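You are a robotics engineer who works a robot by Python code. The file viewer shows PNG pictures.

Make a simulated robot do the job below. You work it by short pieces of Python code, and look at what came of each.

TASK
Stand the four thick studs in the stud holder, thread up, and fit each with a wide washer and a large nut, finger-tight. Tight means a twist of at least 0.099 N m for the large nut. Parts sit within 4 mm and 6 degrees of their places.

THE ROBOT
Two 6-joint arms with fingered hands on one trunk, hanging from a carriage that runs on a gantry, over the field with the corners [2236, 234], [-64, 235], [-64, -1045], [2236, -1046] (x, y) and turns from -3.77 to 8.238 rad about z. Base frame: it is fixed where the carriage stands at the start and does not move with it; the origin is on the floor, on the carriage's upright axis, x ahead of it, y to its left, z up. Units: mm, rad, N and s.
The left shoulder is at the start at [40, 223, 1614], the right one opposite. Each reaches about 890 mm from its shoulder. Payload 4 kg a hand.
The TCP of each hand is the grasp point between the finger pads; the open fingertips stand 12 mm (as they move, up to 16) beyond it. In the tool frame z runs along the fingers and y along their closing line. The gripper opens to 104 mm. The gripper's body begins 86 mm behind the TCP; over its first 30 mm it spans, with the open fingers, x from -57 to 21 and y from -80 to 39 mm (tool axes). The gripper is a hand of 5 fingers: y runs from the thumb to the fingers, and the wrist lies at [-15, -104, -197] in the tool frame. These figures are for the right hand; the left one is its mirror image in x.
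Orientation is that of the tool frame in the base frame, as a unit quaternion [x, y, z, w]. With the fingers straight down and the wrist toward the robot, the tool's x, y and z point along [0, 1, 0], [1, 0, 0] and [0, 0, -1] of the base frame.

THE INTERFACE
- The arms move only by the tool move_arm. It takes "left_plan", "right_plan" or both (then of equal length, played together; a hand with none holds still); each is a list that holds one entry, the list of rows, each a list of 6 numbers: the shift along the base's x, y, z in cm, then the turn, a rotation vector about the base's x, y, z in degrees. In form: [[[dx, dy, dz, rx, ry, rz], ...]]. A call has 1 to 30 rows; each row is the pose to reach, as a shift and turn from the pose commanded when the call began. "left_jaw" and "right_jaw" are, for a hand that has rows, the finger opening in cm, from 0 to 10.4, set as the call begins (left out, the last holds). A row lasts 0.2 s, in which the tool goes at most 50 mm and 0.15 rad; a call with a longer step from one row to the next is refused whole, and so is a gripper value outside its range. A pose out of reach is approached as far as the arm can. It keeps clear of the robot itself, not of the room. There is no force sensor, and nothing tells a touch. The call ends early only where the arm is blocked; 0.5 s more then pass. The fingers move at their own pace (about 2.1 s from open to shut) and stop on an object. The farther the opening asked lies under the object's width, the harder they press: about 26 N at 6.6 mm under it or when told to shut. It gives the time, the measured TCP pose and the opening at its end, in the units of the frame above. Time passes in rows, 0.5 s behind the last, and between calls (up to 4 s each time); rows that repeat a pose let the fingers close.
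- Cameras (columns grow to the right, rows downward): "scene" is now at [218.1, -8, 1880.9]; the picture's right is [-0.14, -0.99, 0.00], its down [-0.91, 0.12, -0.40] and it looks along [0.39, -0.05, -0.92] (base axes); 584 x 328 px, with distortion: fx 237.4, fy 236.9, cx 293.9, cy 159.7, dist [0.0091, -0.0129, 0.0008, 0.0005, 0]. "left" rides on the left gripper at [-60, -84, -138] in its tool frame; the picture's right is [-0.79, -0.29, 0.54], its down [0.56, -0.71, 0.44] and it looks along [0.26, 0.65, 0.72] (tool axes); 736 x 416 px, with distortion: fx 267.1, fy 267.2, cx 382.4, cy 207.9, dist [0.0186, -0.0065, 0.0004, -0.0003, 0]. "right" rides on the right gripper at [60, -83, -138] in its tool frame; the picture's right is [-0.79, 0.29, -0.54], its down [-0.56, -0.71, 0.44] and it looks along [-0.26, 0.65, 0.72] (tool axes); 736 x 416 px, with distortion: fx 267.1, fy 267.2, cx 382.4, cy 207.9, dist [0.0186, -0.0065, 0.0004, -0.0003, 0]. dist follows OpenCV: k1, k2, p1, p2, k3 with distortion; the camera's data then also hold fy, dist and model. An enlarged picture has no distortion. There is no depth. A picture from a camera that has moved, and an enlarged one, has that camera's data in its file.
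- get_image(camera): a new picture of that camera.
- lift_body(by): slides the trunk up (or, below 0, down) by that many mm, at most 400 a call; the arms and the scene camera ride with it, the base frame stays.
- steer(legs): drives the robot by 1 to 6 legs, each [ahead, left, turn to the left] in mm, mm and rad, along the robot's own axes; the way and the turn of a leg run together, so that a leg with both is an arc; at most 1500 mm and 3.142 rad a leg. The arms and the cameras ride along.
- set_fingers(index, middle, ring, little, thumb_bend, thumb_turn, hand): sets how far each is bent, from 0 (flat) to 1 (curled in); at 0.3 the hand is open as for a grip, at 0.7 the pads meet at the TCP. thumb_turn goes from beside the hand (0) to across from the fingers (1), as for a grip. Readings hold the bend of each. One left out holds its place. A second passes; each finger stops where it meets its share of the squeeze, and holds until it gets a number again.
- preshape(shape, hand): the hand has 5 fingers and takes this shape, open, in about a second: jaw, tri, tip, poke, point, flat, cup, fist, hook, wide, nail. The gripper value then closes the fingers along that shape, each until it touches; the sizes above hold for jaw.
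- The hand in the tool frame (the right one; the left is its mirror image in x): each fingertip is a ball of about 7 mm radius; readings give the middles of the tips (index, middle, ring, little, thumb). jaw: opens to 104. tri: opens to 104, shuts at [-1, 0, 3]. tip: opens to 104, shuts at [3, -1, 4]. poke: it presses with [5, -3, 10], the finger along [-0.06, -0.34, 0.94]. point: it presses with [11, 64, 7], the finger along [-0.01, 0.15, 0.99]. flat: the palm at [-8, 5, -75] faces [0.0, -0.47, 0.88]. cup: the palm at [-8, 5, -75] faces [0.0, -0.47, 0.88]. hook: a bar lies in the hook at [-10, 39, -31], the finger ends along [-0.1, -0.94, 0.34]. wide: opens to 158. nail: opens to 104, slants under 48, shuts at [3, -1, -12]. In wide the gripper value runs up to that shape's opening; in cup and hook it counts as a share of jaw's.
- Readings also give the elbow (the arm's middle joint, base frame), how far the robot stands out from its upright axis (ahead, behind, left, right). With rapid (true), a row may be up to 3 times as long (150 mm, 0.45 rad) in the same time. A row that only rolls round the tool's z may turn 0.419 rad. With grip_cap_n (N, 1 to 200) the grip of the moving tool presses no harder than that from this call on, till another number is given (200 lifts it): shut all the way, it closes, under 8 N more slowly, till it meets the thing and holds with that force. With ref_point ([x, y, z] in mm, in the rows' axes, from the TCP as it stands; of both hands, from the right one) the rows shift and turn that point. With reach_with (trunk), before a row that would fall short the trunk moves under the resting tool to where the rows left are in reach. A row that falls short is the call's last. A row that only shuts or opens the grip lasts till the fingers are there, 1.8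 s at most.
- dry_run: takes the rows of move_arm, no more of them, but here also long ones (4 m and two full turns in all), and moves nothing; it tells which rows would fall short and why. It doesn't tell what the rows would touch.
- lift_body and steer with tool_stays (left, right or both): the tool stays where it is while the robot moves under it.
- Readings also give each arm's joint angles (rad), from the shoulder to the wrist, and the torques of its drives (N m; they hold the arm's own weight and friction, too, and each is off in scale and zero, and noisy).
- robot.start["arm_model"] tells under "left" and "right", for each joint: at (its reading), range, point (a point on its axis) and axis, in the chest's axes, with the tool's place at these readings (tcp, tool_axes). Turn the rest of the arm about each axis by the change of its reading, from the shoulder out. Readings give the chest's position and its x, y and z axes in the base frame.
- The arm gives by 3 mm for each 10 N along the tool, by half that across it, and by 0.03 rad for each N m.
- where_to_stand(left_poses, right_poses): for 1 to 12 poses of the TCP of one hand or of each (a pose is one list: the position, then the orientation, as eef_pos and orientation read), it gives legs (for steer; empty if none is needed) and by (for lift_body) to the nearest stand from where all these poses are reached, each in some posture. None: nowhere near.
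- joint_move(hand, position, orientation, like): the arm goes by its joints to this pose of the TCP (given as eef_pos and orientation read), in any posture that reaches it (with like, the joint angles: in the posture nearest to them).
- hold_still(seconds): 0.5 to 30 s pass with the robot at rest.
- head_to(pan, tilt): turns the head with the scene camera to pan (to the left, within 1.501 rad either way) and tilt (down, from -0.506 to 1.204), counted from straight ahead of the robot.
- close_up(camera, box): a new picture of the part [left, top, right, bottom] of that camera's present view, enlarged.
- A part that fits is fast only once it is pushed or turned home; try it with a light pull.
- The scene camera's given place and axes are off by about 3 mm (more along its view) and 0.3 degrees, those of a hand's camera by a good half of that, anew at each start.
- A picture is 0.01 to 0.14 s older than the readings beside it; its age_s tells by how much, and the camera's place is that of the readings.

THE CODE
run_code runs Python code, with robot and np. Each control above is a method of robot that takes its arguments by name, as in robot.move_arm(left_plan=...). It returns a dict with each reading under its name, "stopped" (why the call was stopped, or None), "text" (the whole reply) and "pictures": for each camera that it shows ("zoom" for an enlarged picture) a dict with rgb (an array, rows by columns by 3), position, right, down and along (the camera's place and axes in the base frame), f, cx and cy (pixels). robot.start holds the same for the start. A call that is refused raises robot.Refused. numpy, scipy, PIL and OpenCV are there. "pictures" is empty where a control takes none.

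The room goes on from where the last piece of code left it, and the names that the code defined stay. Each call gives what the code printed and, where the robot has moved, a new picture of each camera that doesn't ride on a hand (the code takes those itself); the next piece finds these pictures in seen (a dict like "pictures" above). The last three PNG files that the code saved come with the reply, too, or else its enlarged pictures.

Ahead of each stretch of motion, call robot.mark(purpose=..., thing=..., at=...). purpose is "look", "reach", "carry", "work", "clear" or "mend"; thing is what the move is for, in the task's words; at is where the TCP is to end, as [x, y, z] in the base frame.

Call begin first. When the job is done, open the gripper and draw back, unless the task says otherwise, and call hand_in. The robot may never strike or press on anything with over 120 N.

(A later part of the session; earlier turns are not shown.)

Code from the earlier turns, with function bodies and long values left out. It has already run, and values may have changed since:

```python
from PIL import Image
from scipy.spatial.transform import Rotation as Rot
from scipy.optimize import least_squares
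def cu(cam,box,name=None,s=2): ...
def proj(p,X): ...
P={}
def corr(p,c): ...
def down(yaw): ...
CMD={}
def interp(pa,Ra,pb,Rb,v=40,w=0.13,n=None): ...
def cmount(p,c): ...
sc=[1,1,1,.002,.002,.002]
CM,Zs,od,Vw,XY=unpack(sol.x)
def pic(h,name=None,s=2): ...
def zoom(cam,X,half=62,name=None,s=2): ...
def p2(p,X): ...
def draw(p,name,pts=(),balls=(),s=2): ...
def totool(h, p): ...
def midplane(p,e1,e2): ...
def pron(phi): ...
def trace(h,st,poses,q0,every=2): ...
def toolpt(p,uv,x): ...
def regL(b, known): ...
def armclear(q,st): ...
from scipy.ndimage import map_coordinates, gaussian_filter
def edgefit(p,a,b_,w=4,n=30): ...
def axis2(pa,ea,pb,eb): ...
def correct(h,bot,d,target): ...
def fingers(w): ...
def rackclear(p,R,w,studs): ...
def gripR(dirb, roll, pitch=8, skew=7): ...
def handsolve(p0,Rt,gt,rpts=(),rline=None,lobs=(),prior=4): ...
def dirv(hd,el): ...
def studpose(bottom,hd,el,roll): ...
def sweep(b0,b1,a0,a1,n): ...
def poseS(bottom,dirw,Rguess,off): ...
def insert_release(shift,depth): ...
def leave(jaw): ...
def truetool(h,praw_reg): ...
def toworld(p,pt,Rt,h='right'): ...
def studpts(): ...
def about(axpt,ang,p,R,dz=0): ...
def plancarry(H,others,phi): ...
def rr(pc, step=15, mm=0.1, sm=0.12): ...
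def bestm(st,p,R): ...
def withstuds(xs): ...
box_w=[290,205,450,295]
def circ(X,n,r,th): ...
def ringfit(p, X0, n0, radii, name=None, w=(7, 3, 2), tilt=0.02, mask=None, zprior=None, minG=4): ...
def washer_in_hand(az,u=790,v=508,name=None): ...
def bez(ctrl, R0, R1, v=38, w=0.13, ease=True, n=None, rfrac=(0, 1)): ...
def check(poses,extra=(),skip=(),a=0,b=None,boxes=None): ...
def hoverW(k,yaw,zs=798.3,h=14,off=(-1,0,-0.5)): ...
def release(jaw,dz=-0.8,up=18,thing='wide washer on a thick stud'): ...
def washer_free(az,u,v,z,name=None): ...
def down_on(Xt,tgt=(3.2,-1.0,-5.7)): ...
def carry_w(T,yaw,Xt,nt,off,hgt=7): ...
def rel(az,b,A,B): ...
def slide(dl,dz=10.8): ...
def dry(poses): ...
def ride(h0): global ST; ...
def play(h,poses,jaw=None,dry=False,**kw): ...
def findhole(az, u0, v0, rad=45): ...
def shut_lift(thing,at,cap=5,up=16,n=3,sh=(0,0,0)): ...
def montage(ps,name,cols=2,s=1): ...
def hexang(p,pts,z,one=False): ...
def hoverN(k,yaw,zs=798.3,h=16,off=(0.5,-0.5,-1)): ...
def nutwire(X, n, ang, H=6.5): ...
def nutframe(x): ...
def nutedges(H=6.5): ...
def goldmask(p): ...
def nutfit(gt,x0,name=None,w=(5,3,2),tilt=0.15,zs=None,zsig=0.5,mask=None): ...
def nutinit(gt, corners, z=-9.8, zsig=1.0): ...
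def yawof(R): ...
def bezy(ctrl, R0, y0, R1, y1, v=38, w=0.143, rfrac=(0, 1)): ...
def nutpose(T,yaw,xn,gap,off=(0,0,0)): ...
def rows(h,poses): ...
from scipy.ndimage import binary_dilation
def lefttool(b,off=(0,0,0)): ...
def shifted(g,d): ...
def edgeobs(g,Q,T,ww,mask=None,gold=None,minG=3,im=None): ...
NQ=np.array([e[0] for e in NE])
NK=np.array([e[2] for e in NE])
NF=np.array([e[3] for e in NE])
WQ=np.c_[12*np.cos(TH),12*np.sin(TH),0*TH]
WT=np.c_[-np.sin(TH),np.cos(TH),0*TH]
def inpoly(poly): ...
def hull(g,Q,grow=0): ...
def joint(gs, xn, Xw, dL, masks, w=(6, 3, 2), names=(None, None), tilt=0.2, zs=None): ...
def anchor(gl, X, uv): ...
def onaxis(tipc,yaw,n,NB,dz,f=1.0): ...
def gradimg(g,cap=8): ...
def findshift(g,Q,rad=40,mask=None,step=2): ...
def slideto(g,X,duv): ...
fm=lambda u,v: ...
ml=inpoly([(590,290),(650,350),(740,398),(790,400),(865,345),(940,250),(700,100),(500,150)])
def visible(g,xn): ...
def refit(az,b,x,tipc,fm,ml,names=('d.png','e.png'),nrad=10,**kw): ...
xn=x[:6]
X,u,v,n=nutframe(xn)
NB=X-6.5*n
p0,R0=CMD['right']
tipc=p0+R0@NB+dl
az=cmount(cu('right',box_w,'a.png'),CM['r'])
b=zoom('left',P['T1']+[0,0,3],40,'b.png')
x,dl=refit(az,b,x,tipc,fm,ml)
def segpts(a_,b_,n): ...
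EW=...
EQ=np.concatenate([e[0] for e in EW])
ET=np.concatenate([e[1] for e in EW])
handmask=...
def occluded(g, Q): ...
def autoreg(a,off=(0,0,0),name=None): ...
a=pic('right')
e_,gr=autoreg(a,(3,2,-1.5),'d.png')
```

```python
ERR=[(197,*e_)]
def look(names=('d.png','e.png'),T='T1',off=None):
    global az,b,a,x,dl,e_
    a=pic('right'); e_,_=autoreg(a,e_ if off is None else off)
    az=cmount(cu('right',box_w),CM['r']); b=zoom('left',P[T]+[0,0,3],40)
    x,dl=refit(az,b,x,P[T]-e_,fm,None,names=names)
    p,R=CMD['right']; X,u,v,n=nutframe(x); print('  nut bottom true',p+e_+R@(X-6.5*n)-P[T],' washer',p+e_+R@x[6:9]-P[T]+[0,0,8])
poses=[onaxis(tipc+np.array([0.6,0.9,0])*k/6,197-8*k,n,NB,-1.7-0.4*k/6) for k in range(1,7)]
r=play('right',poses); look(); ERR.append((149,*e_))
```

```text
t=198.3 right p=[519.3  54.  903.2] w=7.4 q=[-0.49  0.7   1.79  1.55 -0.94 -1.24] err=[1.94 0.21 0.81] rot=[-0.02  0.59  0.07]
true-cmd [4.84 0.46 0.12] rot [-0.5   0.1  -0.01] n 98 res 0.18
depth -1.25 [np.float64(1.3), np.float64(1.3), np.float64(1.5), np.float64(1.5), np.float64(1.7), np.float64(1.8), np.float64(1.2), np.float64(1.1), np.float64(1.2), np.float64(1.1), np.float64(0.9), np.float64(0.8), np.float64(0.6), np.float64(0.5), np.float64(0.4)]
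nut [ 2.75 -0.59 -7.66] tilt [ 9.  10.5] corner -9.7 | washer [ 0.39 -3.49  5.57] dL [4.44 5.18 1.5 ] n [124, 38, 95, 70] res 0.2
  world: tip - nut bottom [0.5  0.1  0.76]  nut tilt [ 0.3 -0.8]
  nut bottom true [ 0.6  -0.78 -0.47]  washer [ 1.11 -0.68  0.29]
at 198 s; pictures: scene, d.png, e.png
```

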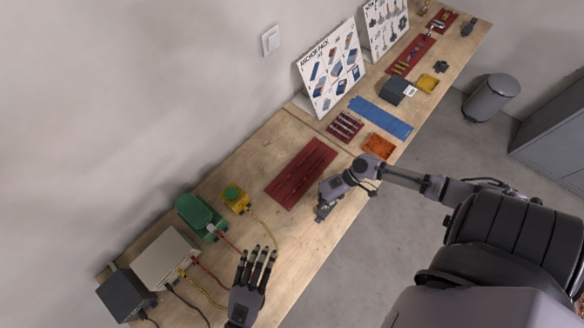

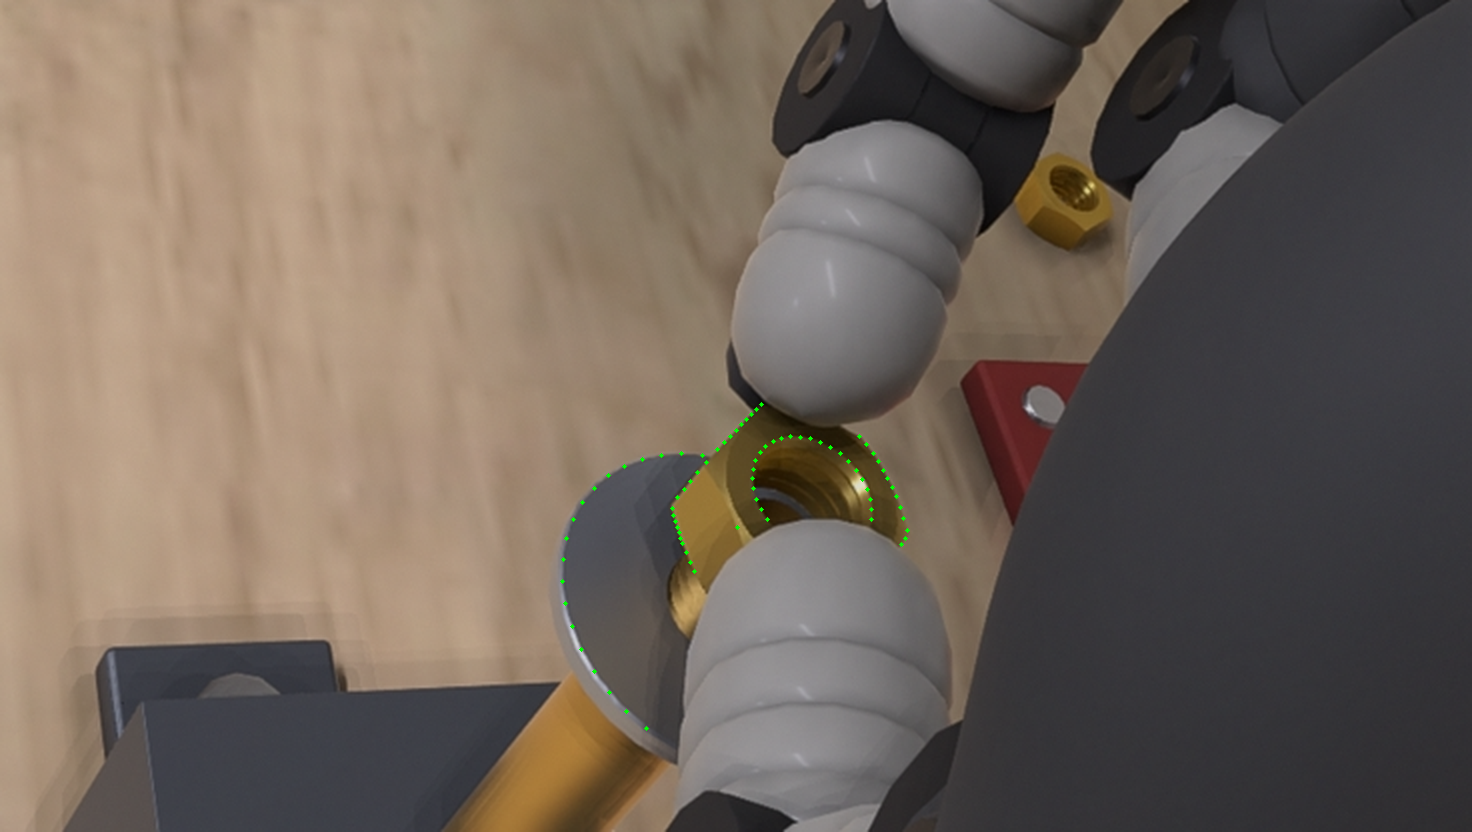

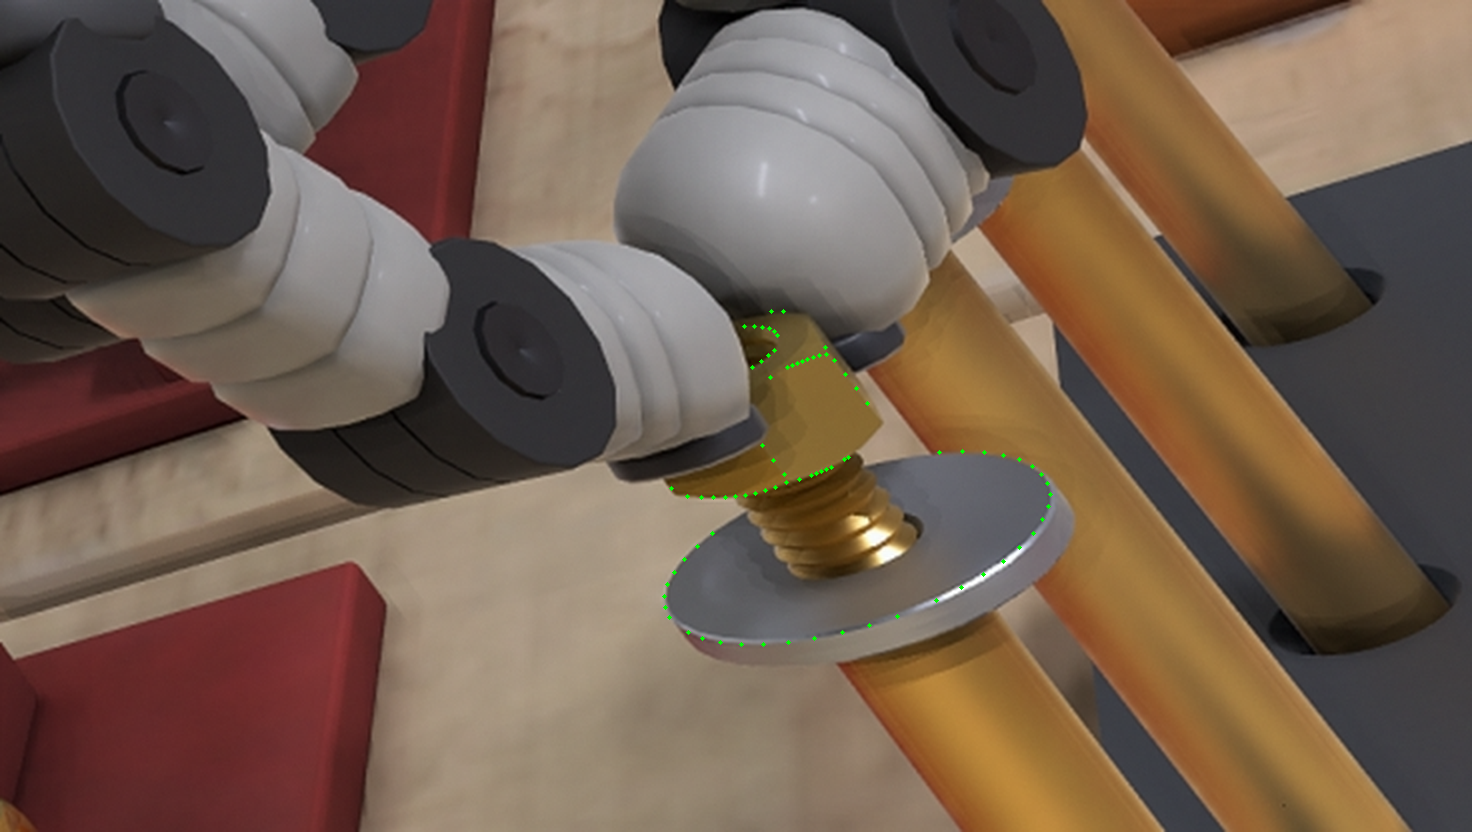

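```python
xn=x[:6]; X,u,v,n2=nutframe(xn); NB2=X-6.5*n2
p0,R0=CMD['right']; c0=p0+R0@NB2; print(c0-P['T1'])
c1=np.r_[P['T1'][:2]+[-3.7,1.0],c0[2]-0.3]
poses=[onaxis(c0+(c1-c0)*(k/8)**0.8,149-8*k,n,NB2,0) for k in range(1,9)]
r=play('right',poses); look(off=(3.7,-1,0)); ERR.append((85,*e_))
```

```text
[-4.23 -1.23 -0.59]
t=200.4 right p=[522.1  57.3 902.5] w=7.4 q=[-0.74  0.24  1.91  0.08 -0.31  0.34] err=[1.56 1.8  0.41] rot=[0.31 0.12 0.37]
true-cmd [ 3.31 -0.47 -0.98] rot [-0.02  0.16  0.43] n 238 res 0.17
depth 0.75 [np.float64(2.2), np.float64(2.3), np.float64(2.4), np.float64(2.4), np.float64(2.5), np.float64(2.5), np.float64(2.5), np.float64(2.6), np.float64(3.3), np.float64(3.0), np.float64(2.0), np.float64(1.6), np.float64(1.3), np.float64(1.3), np.float64(1.2)]
nut [ 2.76 -0.69 -7.76] tilt [ 9.2 10.8] corner -10.6 | washer [ 0.76 -3.56  5.51] dL [ 4.18 -0.31  1.31] n [120, 34, 201, 44] res 0.18
  world: tip - nut bottom [-0.06 -0.32  0.78]  nut tilt [-0.8 -0.3]
  nut bottom true [-0.39  0.38 -1.78]  washer [-0.45  0.06 -1.01]
at 200 s; pictures: scene, d.png, e.png
```

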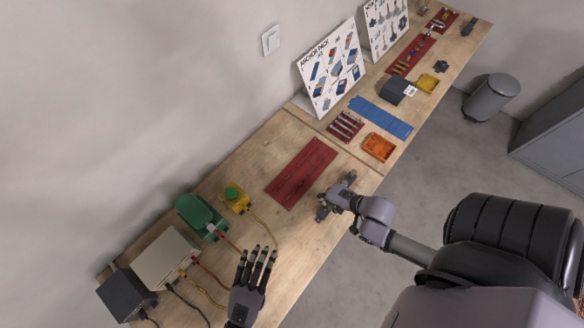

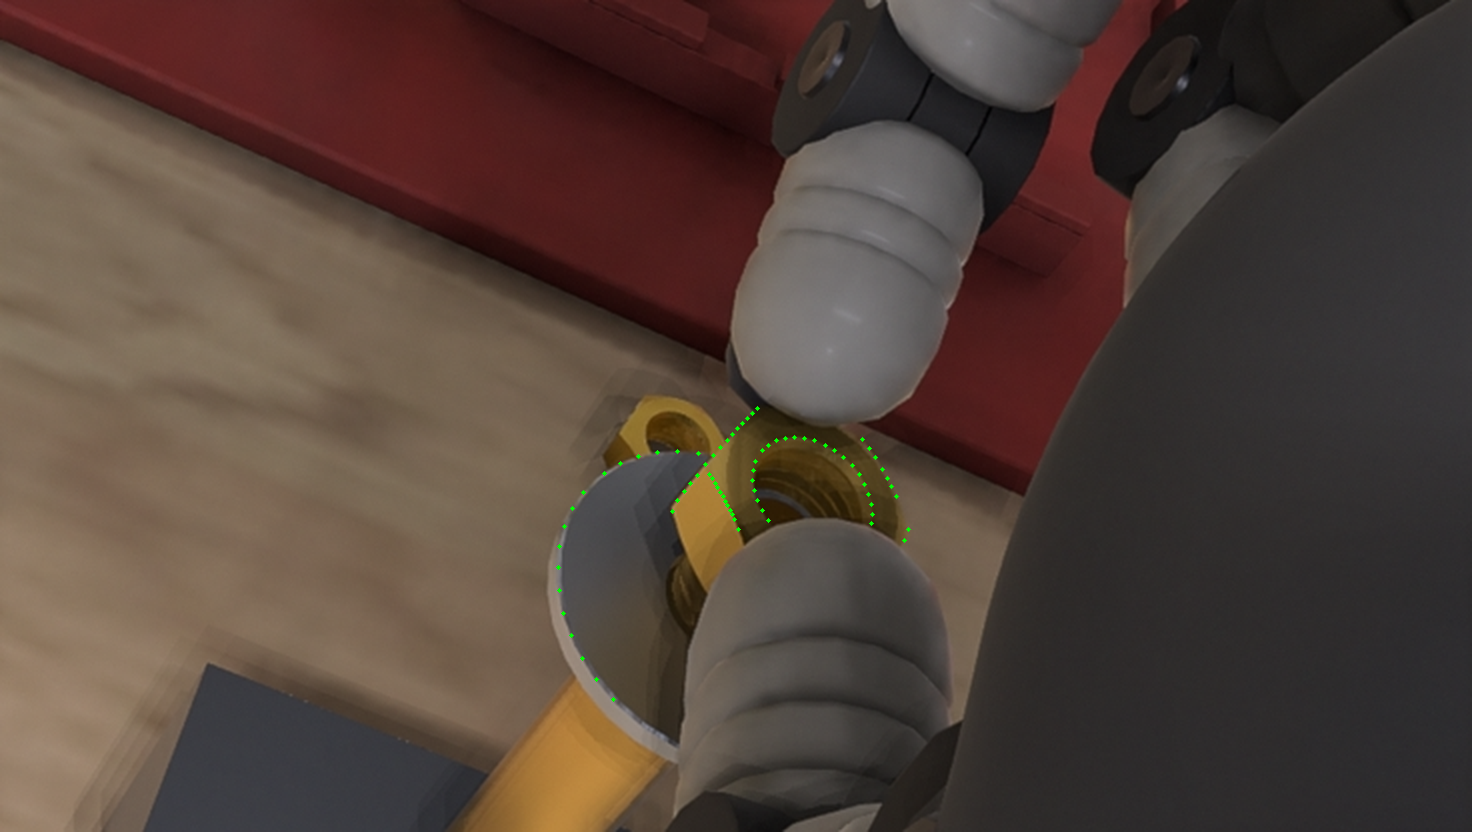

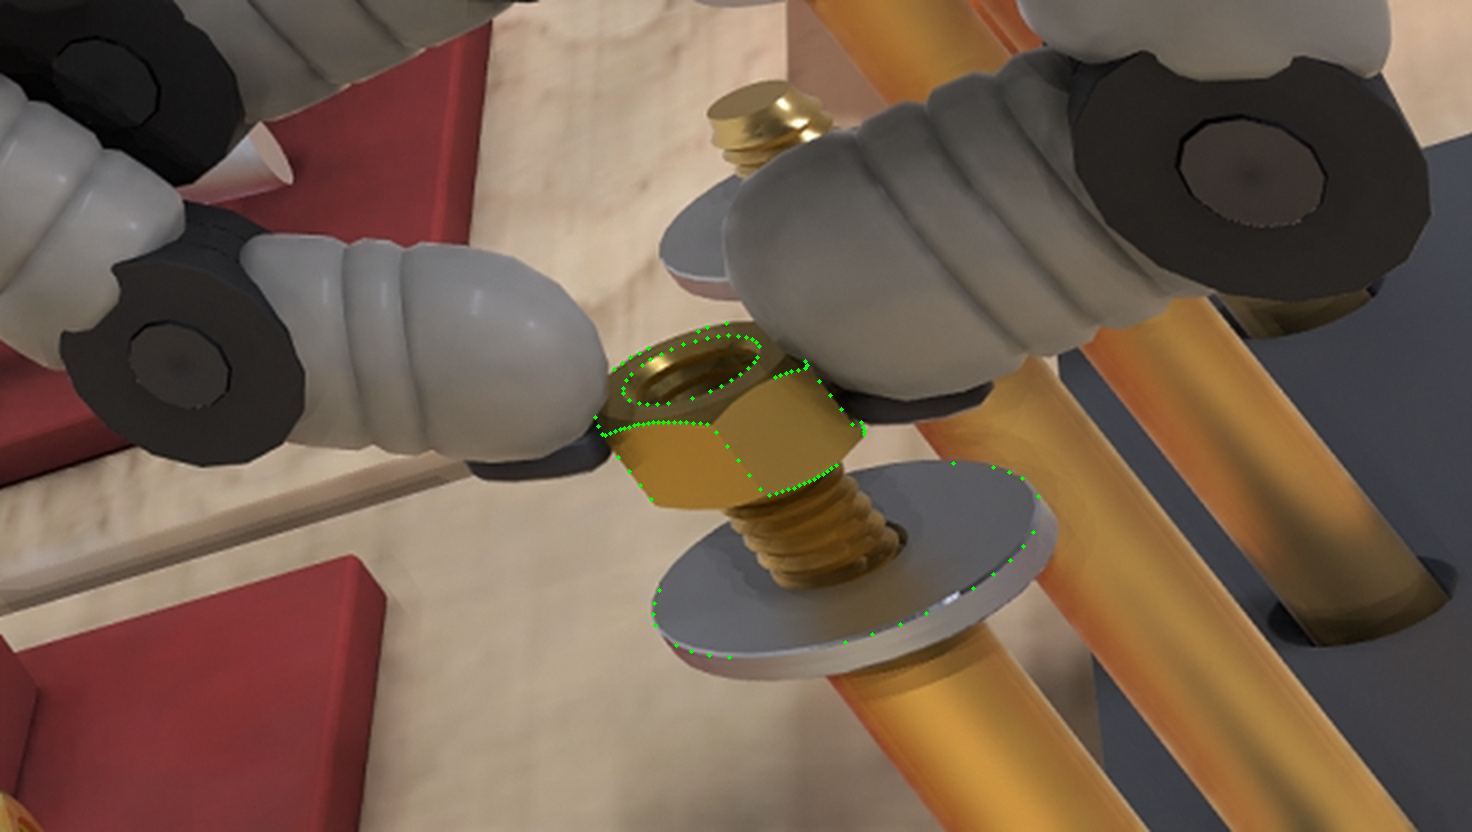

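```python
def phase(b,x,zr=(0.8,4.6),name=None):
    p,Rc=CMD['right']; g=shifted(lefttool(b),x[9:12]); W_=x[6:9]; cam=Rc@(g['position']-W_); t0=np.arctan2(cam[1],cam[0])
    th=t0+np.radians(np.arange(-60,61,4)); zz=np.arange(zr[0],zr[0]+3.75,0.05); T_,Z_=np.meshgrid(th,zz)
    Q=W_+np.c_[3.75*np.cos(T_).ravel(),3.75*np.sin(T_).ravel(),Z_.ravel()]@Rc; uv=proj(g,Q)
    I=np.log(map_coordinates(g['rgb'][...,:2].astype(float).mean(2),[uv[:,1],uv[:,0]],order=1)+5).reshape(T_.shape); I-=I.mean(0)
    c_=(I*np.exp(-1j*(2*np.pi*Z_/1.25-T_))).mean(); print('  thread phase',round(np.degrees(np.angle(c_))),'amp',round(abs(c_),3)); return np.degrees(np.angle(c_))
LOG=[(85,b,az,x.copy(),CMD['right'])]; phase(b,x)
p0,R0=CMD['right']; c0=p0+R0@NB2
c1=np.r_[P['T1'][:2]+[-2.2,0.8],c0[2]-0.3]
poses=[onaxis(c0+(c1-c0)*(k/8),85-8*k,n,NB2,0) for k in range(1,9)]
tx=dry(poses); print(tx[:120])
if 'short' not in tx:
    r=play('right',poses); look(off=(2.2,-0.8,-1)); ERR.append((21,*e_)); phase(b,x); LOG.append((21,b,az,x.copy(),CMD['right']))
```

```text
thread phase 87 amp 0.025
every row is in reach
right fingertips at the last pose, as now bent (base frame): [[528.0, 60.0, 915.0], [518.0, 32.0, 
t=202.4 right p=[523.9  55.2 901.5] w=8.0 q=[-0.57 -0.16  1.71 -1.13 -0.91  1.8 ] err=[ 1.17  2.5  -0.29] rot=[ 0.58 -0.31  0.28]
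true-cmd [ 1.53  0.34 -1.77] rot [0.75 0.02 0.48] n 159 res 0.02
depth 0.25 [np.float64(0.7), np.float64(0.6), np.float64(0.6), np.float64(0.6), np.float64(0.6), np.float64(0.8), np.float64(0.9), np.float64(1.2), np.float64(1.3), np.float64(1.1), np.float64(0.9), np.float64(0.8), np.float64(0.7), np.float64(0.6), np.float64(0.6)]
nut [ 2.64 -0.64 -7.96] tilt [10.5 11.1] corner -9.9 | washer [ 0.26 -3.8   4.4 ] dL [-2.08  8.78  6.43] n [123, 34, 62, 37] res 0.25
  world: tip - nut bottom [-0.57 -0.57  1.55]  nut tilt [-0.8  1.8]
  nut bottom true [-0.71  0.79 -2.69]  washer [-1.29  0.23 -1.14]
  thread phase 64 amp 0.019
at 202 s; pictures: scene, d.png, e.png
```

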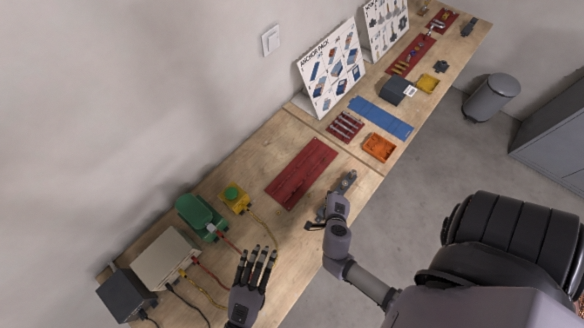

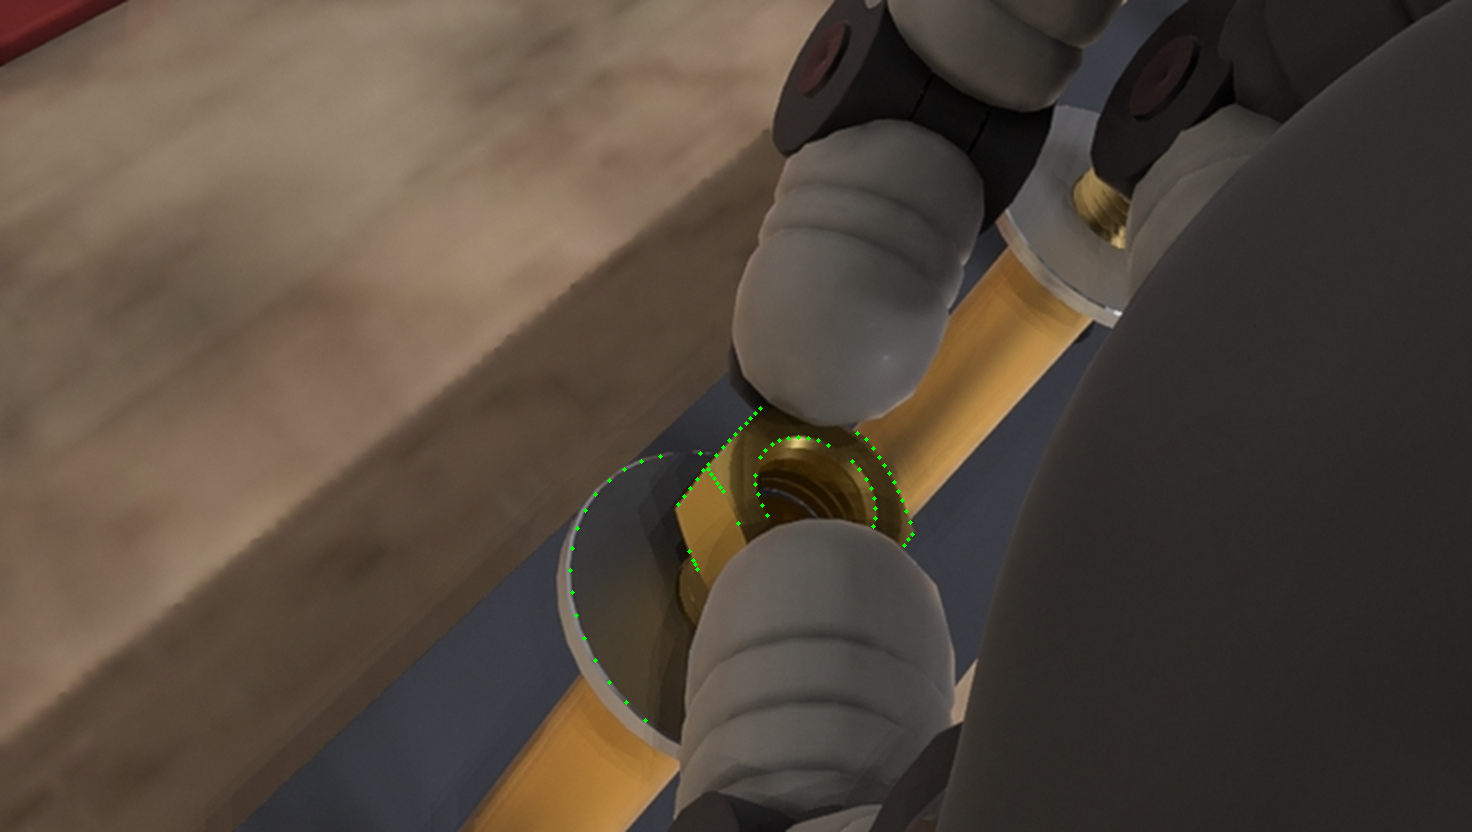

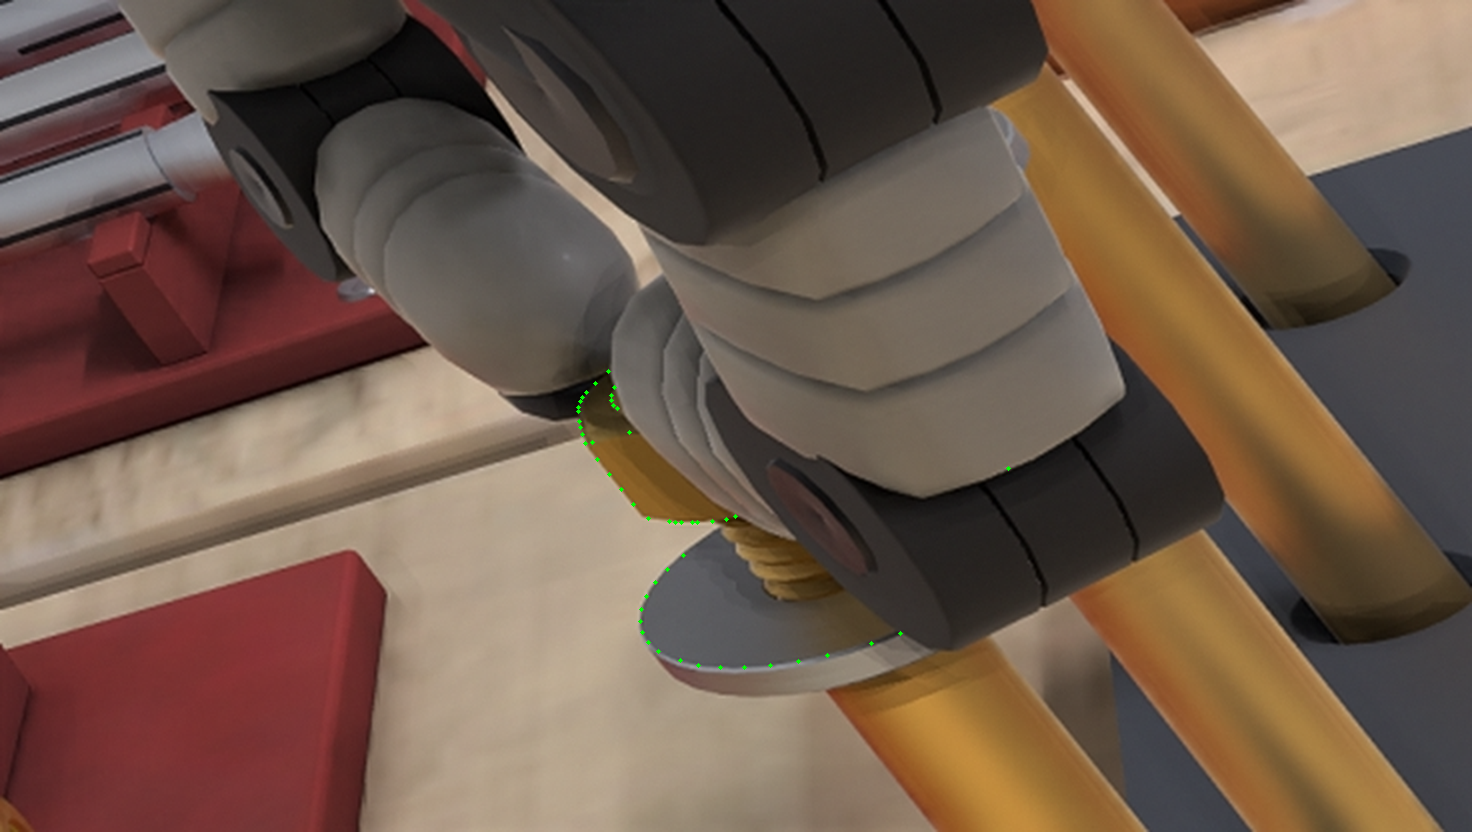

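```python
p0,R0=CMD['right']
r=play('right',[(p0+[0.4,-0.4,0.6],R0)]*2,jaw=22)
az=cmount(cu('right',box_w,'a.png'),CM['r']); b=zoom('left',P['T1']+[0,0,3],40,'b.png')
```

```text
t=204.0 right p=[524.4  53.5 900.2] w=21.4 q=[-0.57 -0.15  1.7  -1.13 -0.91  1.8 ] err=[ 1.27  1.2  -2.19] rot=[ 0.39 -0.18  0.28]
at 204 s; pictures: scene, a.png, b.png
```

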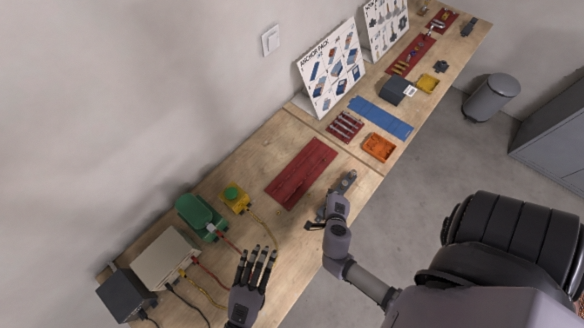

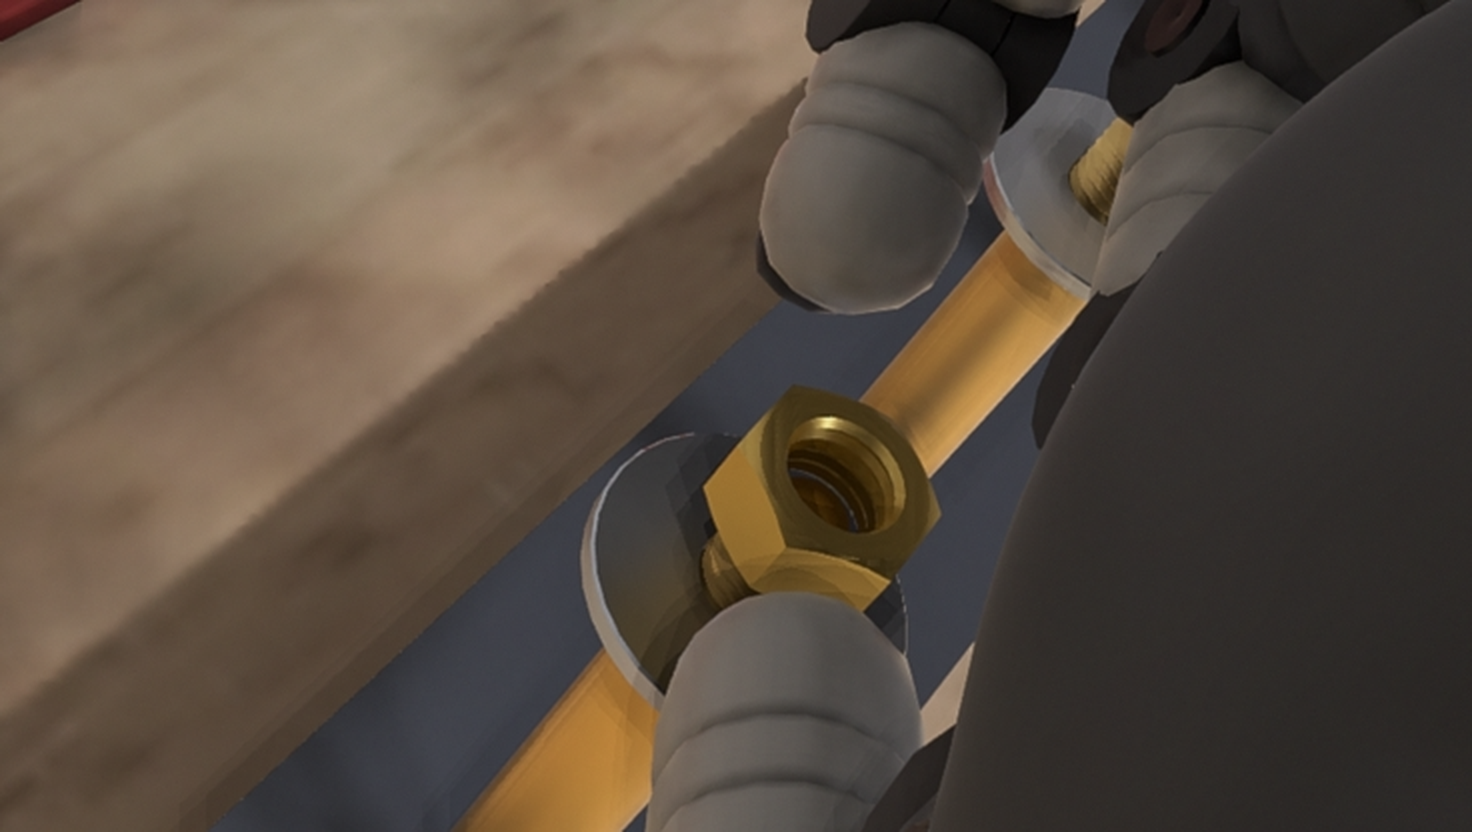

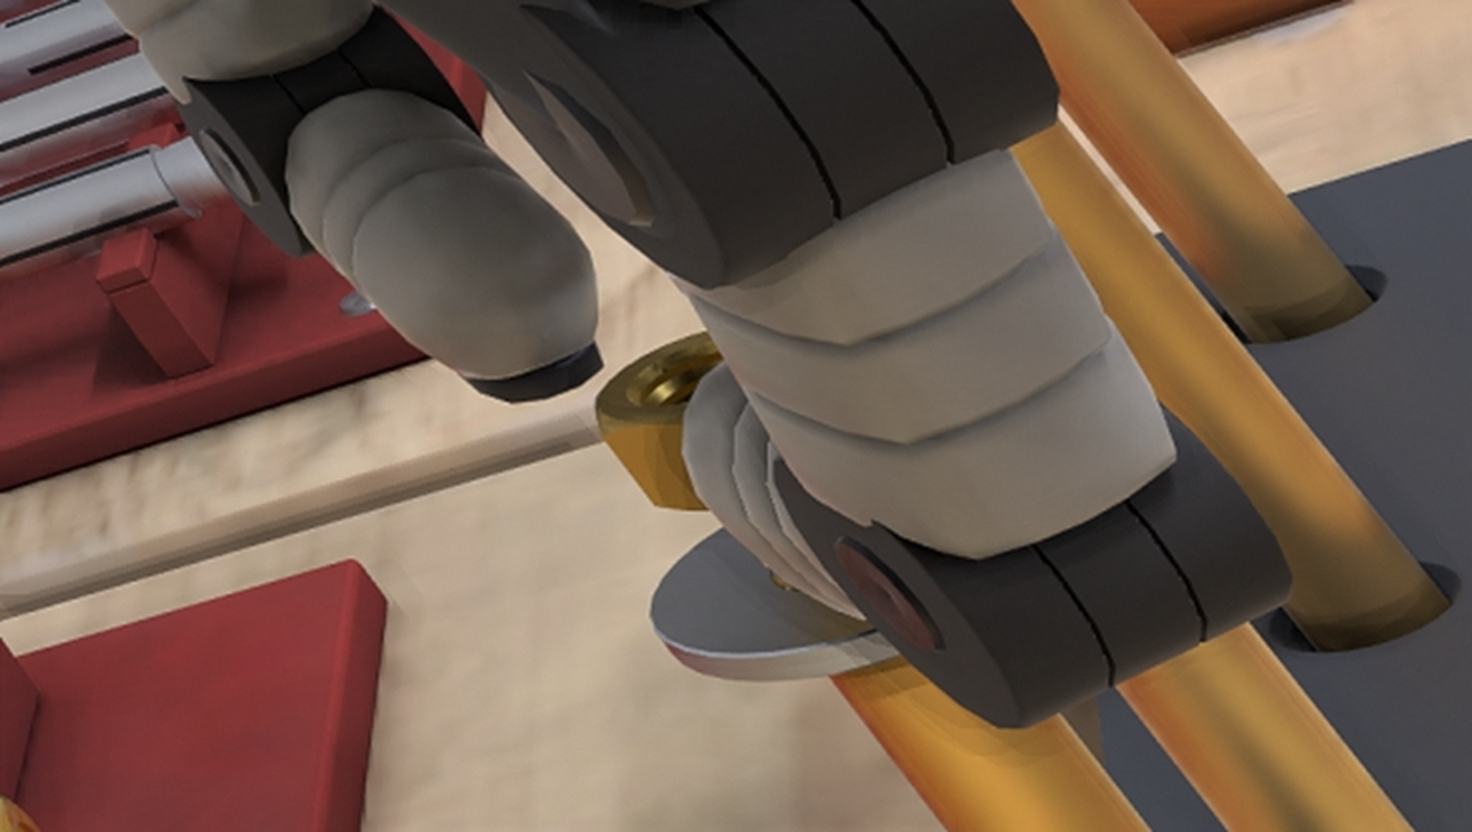

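```python
a=pic('right'); e_,_=autoreg(a,e_); print('true tcp',CMD['right'][0]+e_)
EM={-32:(0.5,1.5,-2.2),21:(1.5,0.3,-2.2),85:(3.3,-0.5,-2.2),149:(4.6,0.5,-2.2),197:(4.3,2.6,-2.3),210:(4,2.6,-2.4)}
def emap(y,EM_=None):
    M=EM_ or EM; k=sorted(M); V=np.array([M[i] for i in k]); return np.array([np.interp(y,k,V[:,j]) for j in range(3)])
AX=np.array([3.3,-1.3,0])
def rollpose(T,y,z,M=None):
    R=down(y); return np.r_[P[T][:2],z]-R@AX-emap(y,M),R
p0,R0=CMD['right']; pa,Ra=rollpose('T1',39,898.5)
poses=interp(p0,R0,pa,Ra,n=3)+[rollpose('T1',y,z) for y,z in((60,897.5),(81,896.8),(102,896.3))]
print(np.array(rows('right',poses)).round(2))
try:
    r=play('right',poses)
    a=pic('right'); e_,_=autoreg(a,emap(102))
    az=cmount(cu('right',box_w,'a.png'),CM['r']); b=zoom('left',P['T1']+[0,0,3],40,'b.png')
except robot.Refused as ex: print('refused',ex)
```

```text
true-cmd [ 2.13 -0.21 -4.3 ] rot [ 0.44 -0.07  0.27] n 164 res 0.1
true tcp [525.26  52.09 898.08]
[[  0.02  -0.05  -0.06  -4.23   1.8    5.97]
 [  0.03  -0.1   -0.11  -8.45   3.6   11.94]
 [  0.05  -0.15  -0.17 -12.68   5.4   17.91]
 [  0.03   0.    -0.27 -13.65   3.04  38.81]
 [ -0.04   0.16  -0.34 -14.36   0.52  59.7 ]
 [ -0.13   0.25  -0.39 -14.77  -2.19  80.58]]
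t=206.2 right p=[523.9  55.8 896.8] w=21.4 q=[-0.66  0.3   1.99  0.3  -0.67 -0.1 ] err=[ 2.09  0.96 -1.7 ] rot=[ 0.11  0.01 -0.07]
true-cmd [ 4.11  0.22 -3.14] rot [0.02 0.04 0.16] n 175 res 0.14
at 206 s; pictures: scene, a.png, b.png
```

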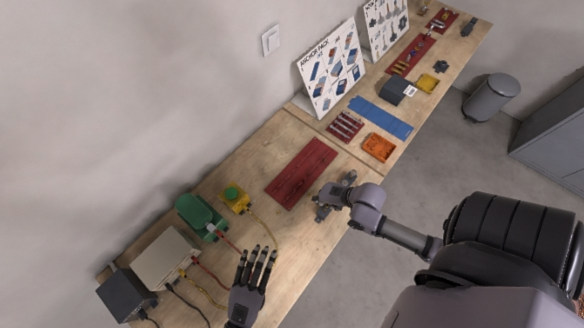

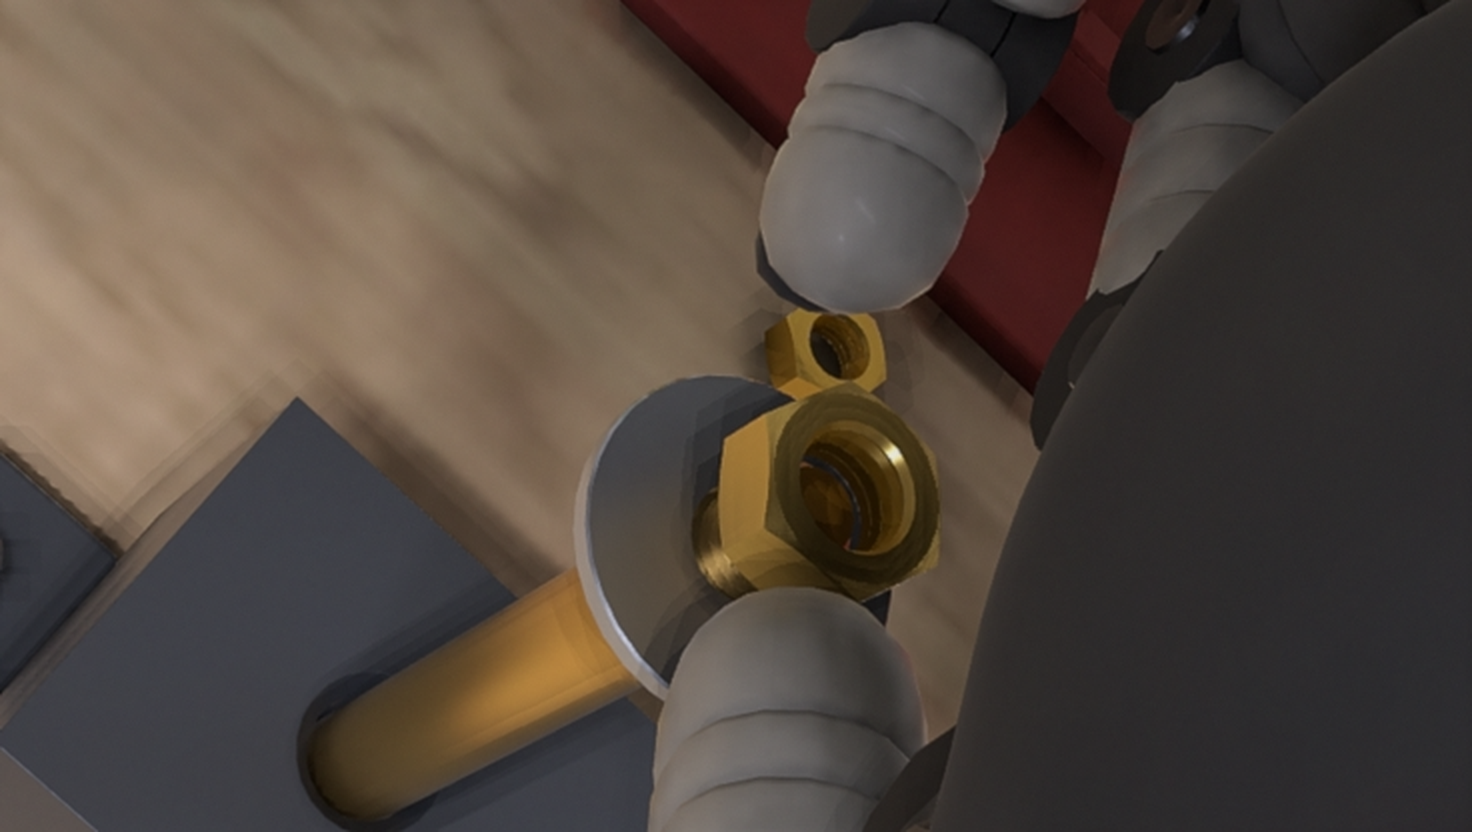

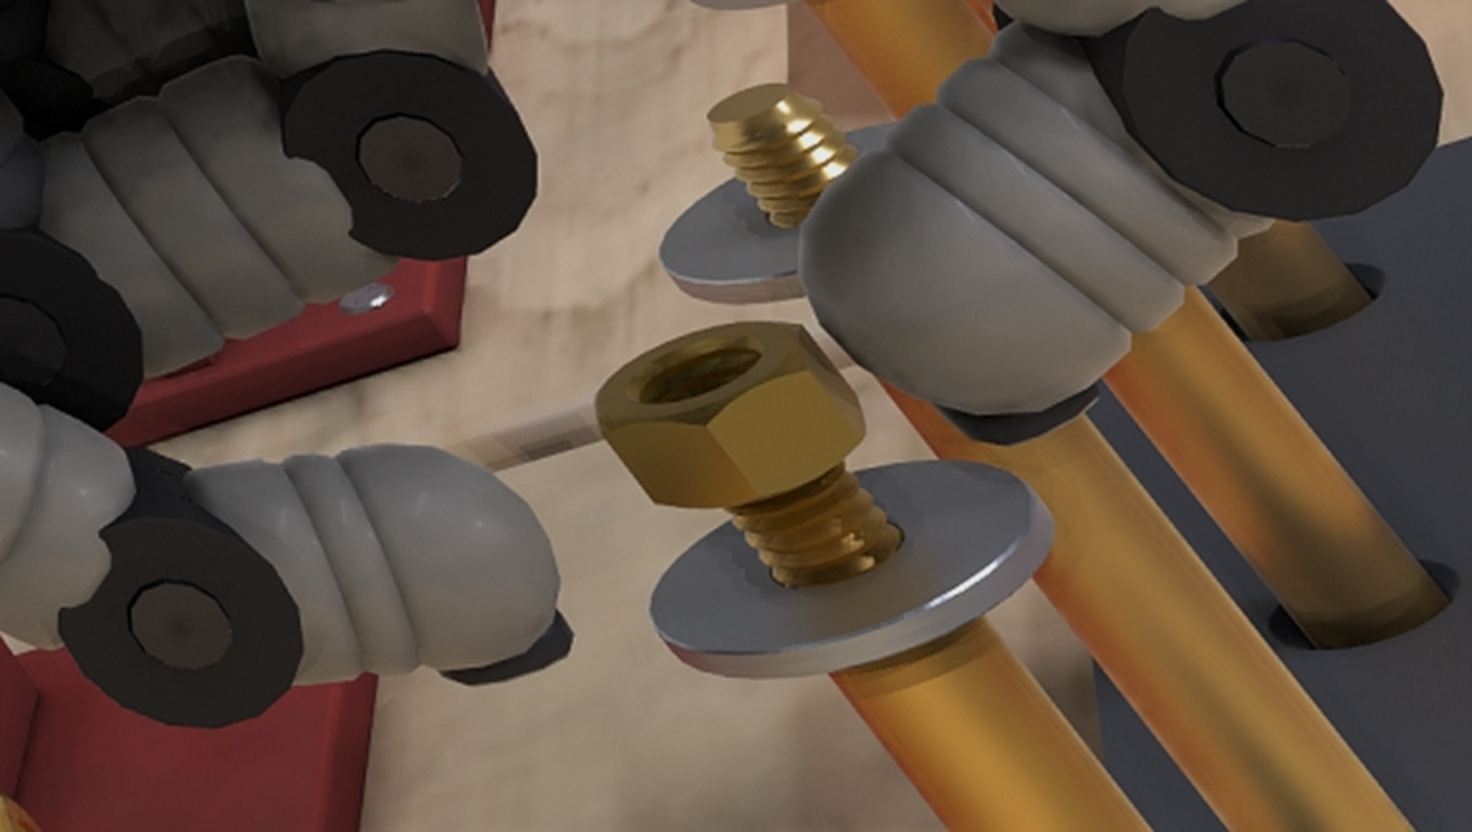

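```python
def crop(p,u0,v0,u1,v1,s=4):
    im=Image.fromarray(p['rgb'].astype(np.uint8)).crop((u0//2,v0//2,u1//2,v1//2)); return im.resize((im.width*s,im.height*s),Image.LANCZOS)
i1=crop(LOG[0][1],580,300,1100,832,3); i2=crop(b,580,300,1100,832,3)
M=Image.new('RGB',(i1.width*2,i1.height)); M.paste(i1,(0,0)); M.paste(i2,(i1.width,0)); M.save('d.png')
gt=totool('right',az)
x0=nutinit(gt,{(0,1):(766,529),(0,0):(722,548),(1,1):(771,411),(1,0):(725,437),(2,1):(850,382),(4,1):(935,571),('c',1):(857,490)},z=-14.5)
fm2=lambda u,v:np.hypot((u-792)/135,(v-715)/128)<1.04 or np.hypot((u-864)/108,(v-212)/104)<1.03 or (v>715 and u>650)
x,dl=refit(az,b,np.r_[x0,np.zeros(6)],P['T1']-e_,fm2,None,names=(None,'e.png')); phase(b,x)
```

```text
init [  2.55  -2.37 -13.89] [ -3.65   1.12 -49.83] [ 0.5 -0.7 -0.9  0.9 -0.8  0.7 -0.6 -0.1  1.4 -0.1 -0.6 -0.2  1.1 -0.5  0.6 -0.4  0.1]
depth -0.25 [np.float64(1.8), np.float64(1.9), np.float64(2.0), np.float64(2.1), np.float64(2.4), np.float64(2.4), np.float64(3.0), np.float64(3.3), np.float64(2.3), np.float64(1.6), np.float64(1.3), np.float64(1.2), np.float64(1.1), np.float64(1.0), np.float64(0.9)]
nut [  2.36  -1.76 -13.13] tilt [ 0.1 -0.1] corner -50.3 | washer [ 2.5  -1.7   0.29] dL [ 3.03  0.45 -1.14] n [200, 35, 202, 50] res 0.21
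  world: tip - nut bottom [-0.17  0.02  1.08]  nut tilt [-0.1 -0.1]
  thread phase 103 amp 0.011
at 206 s; pictures: d.png, e.png
```

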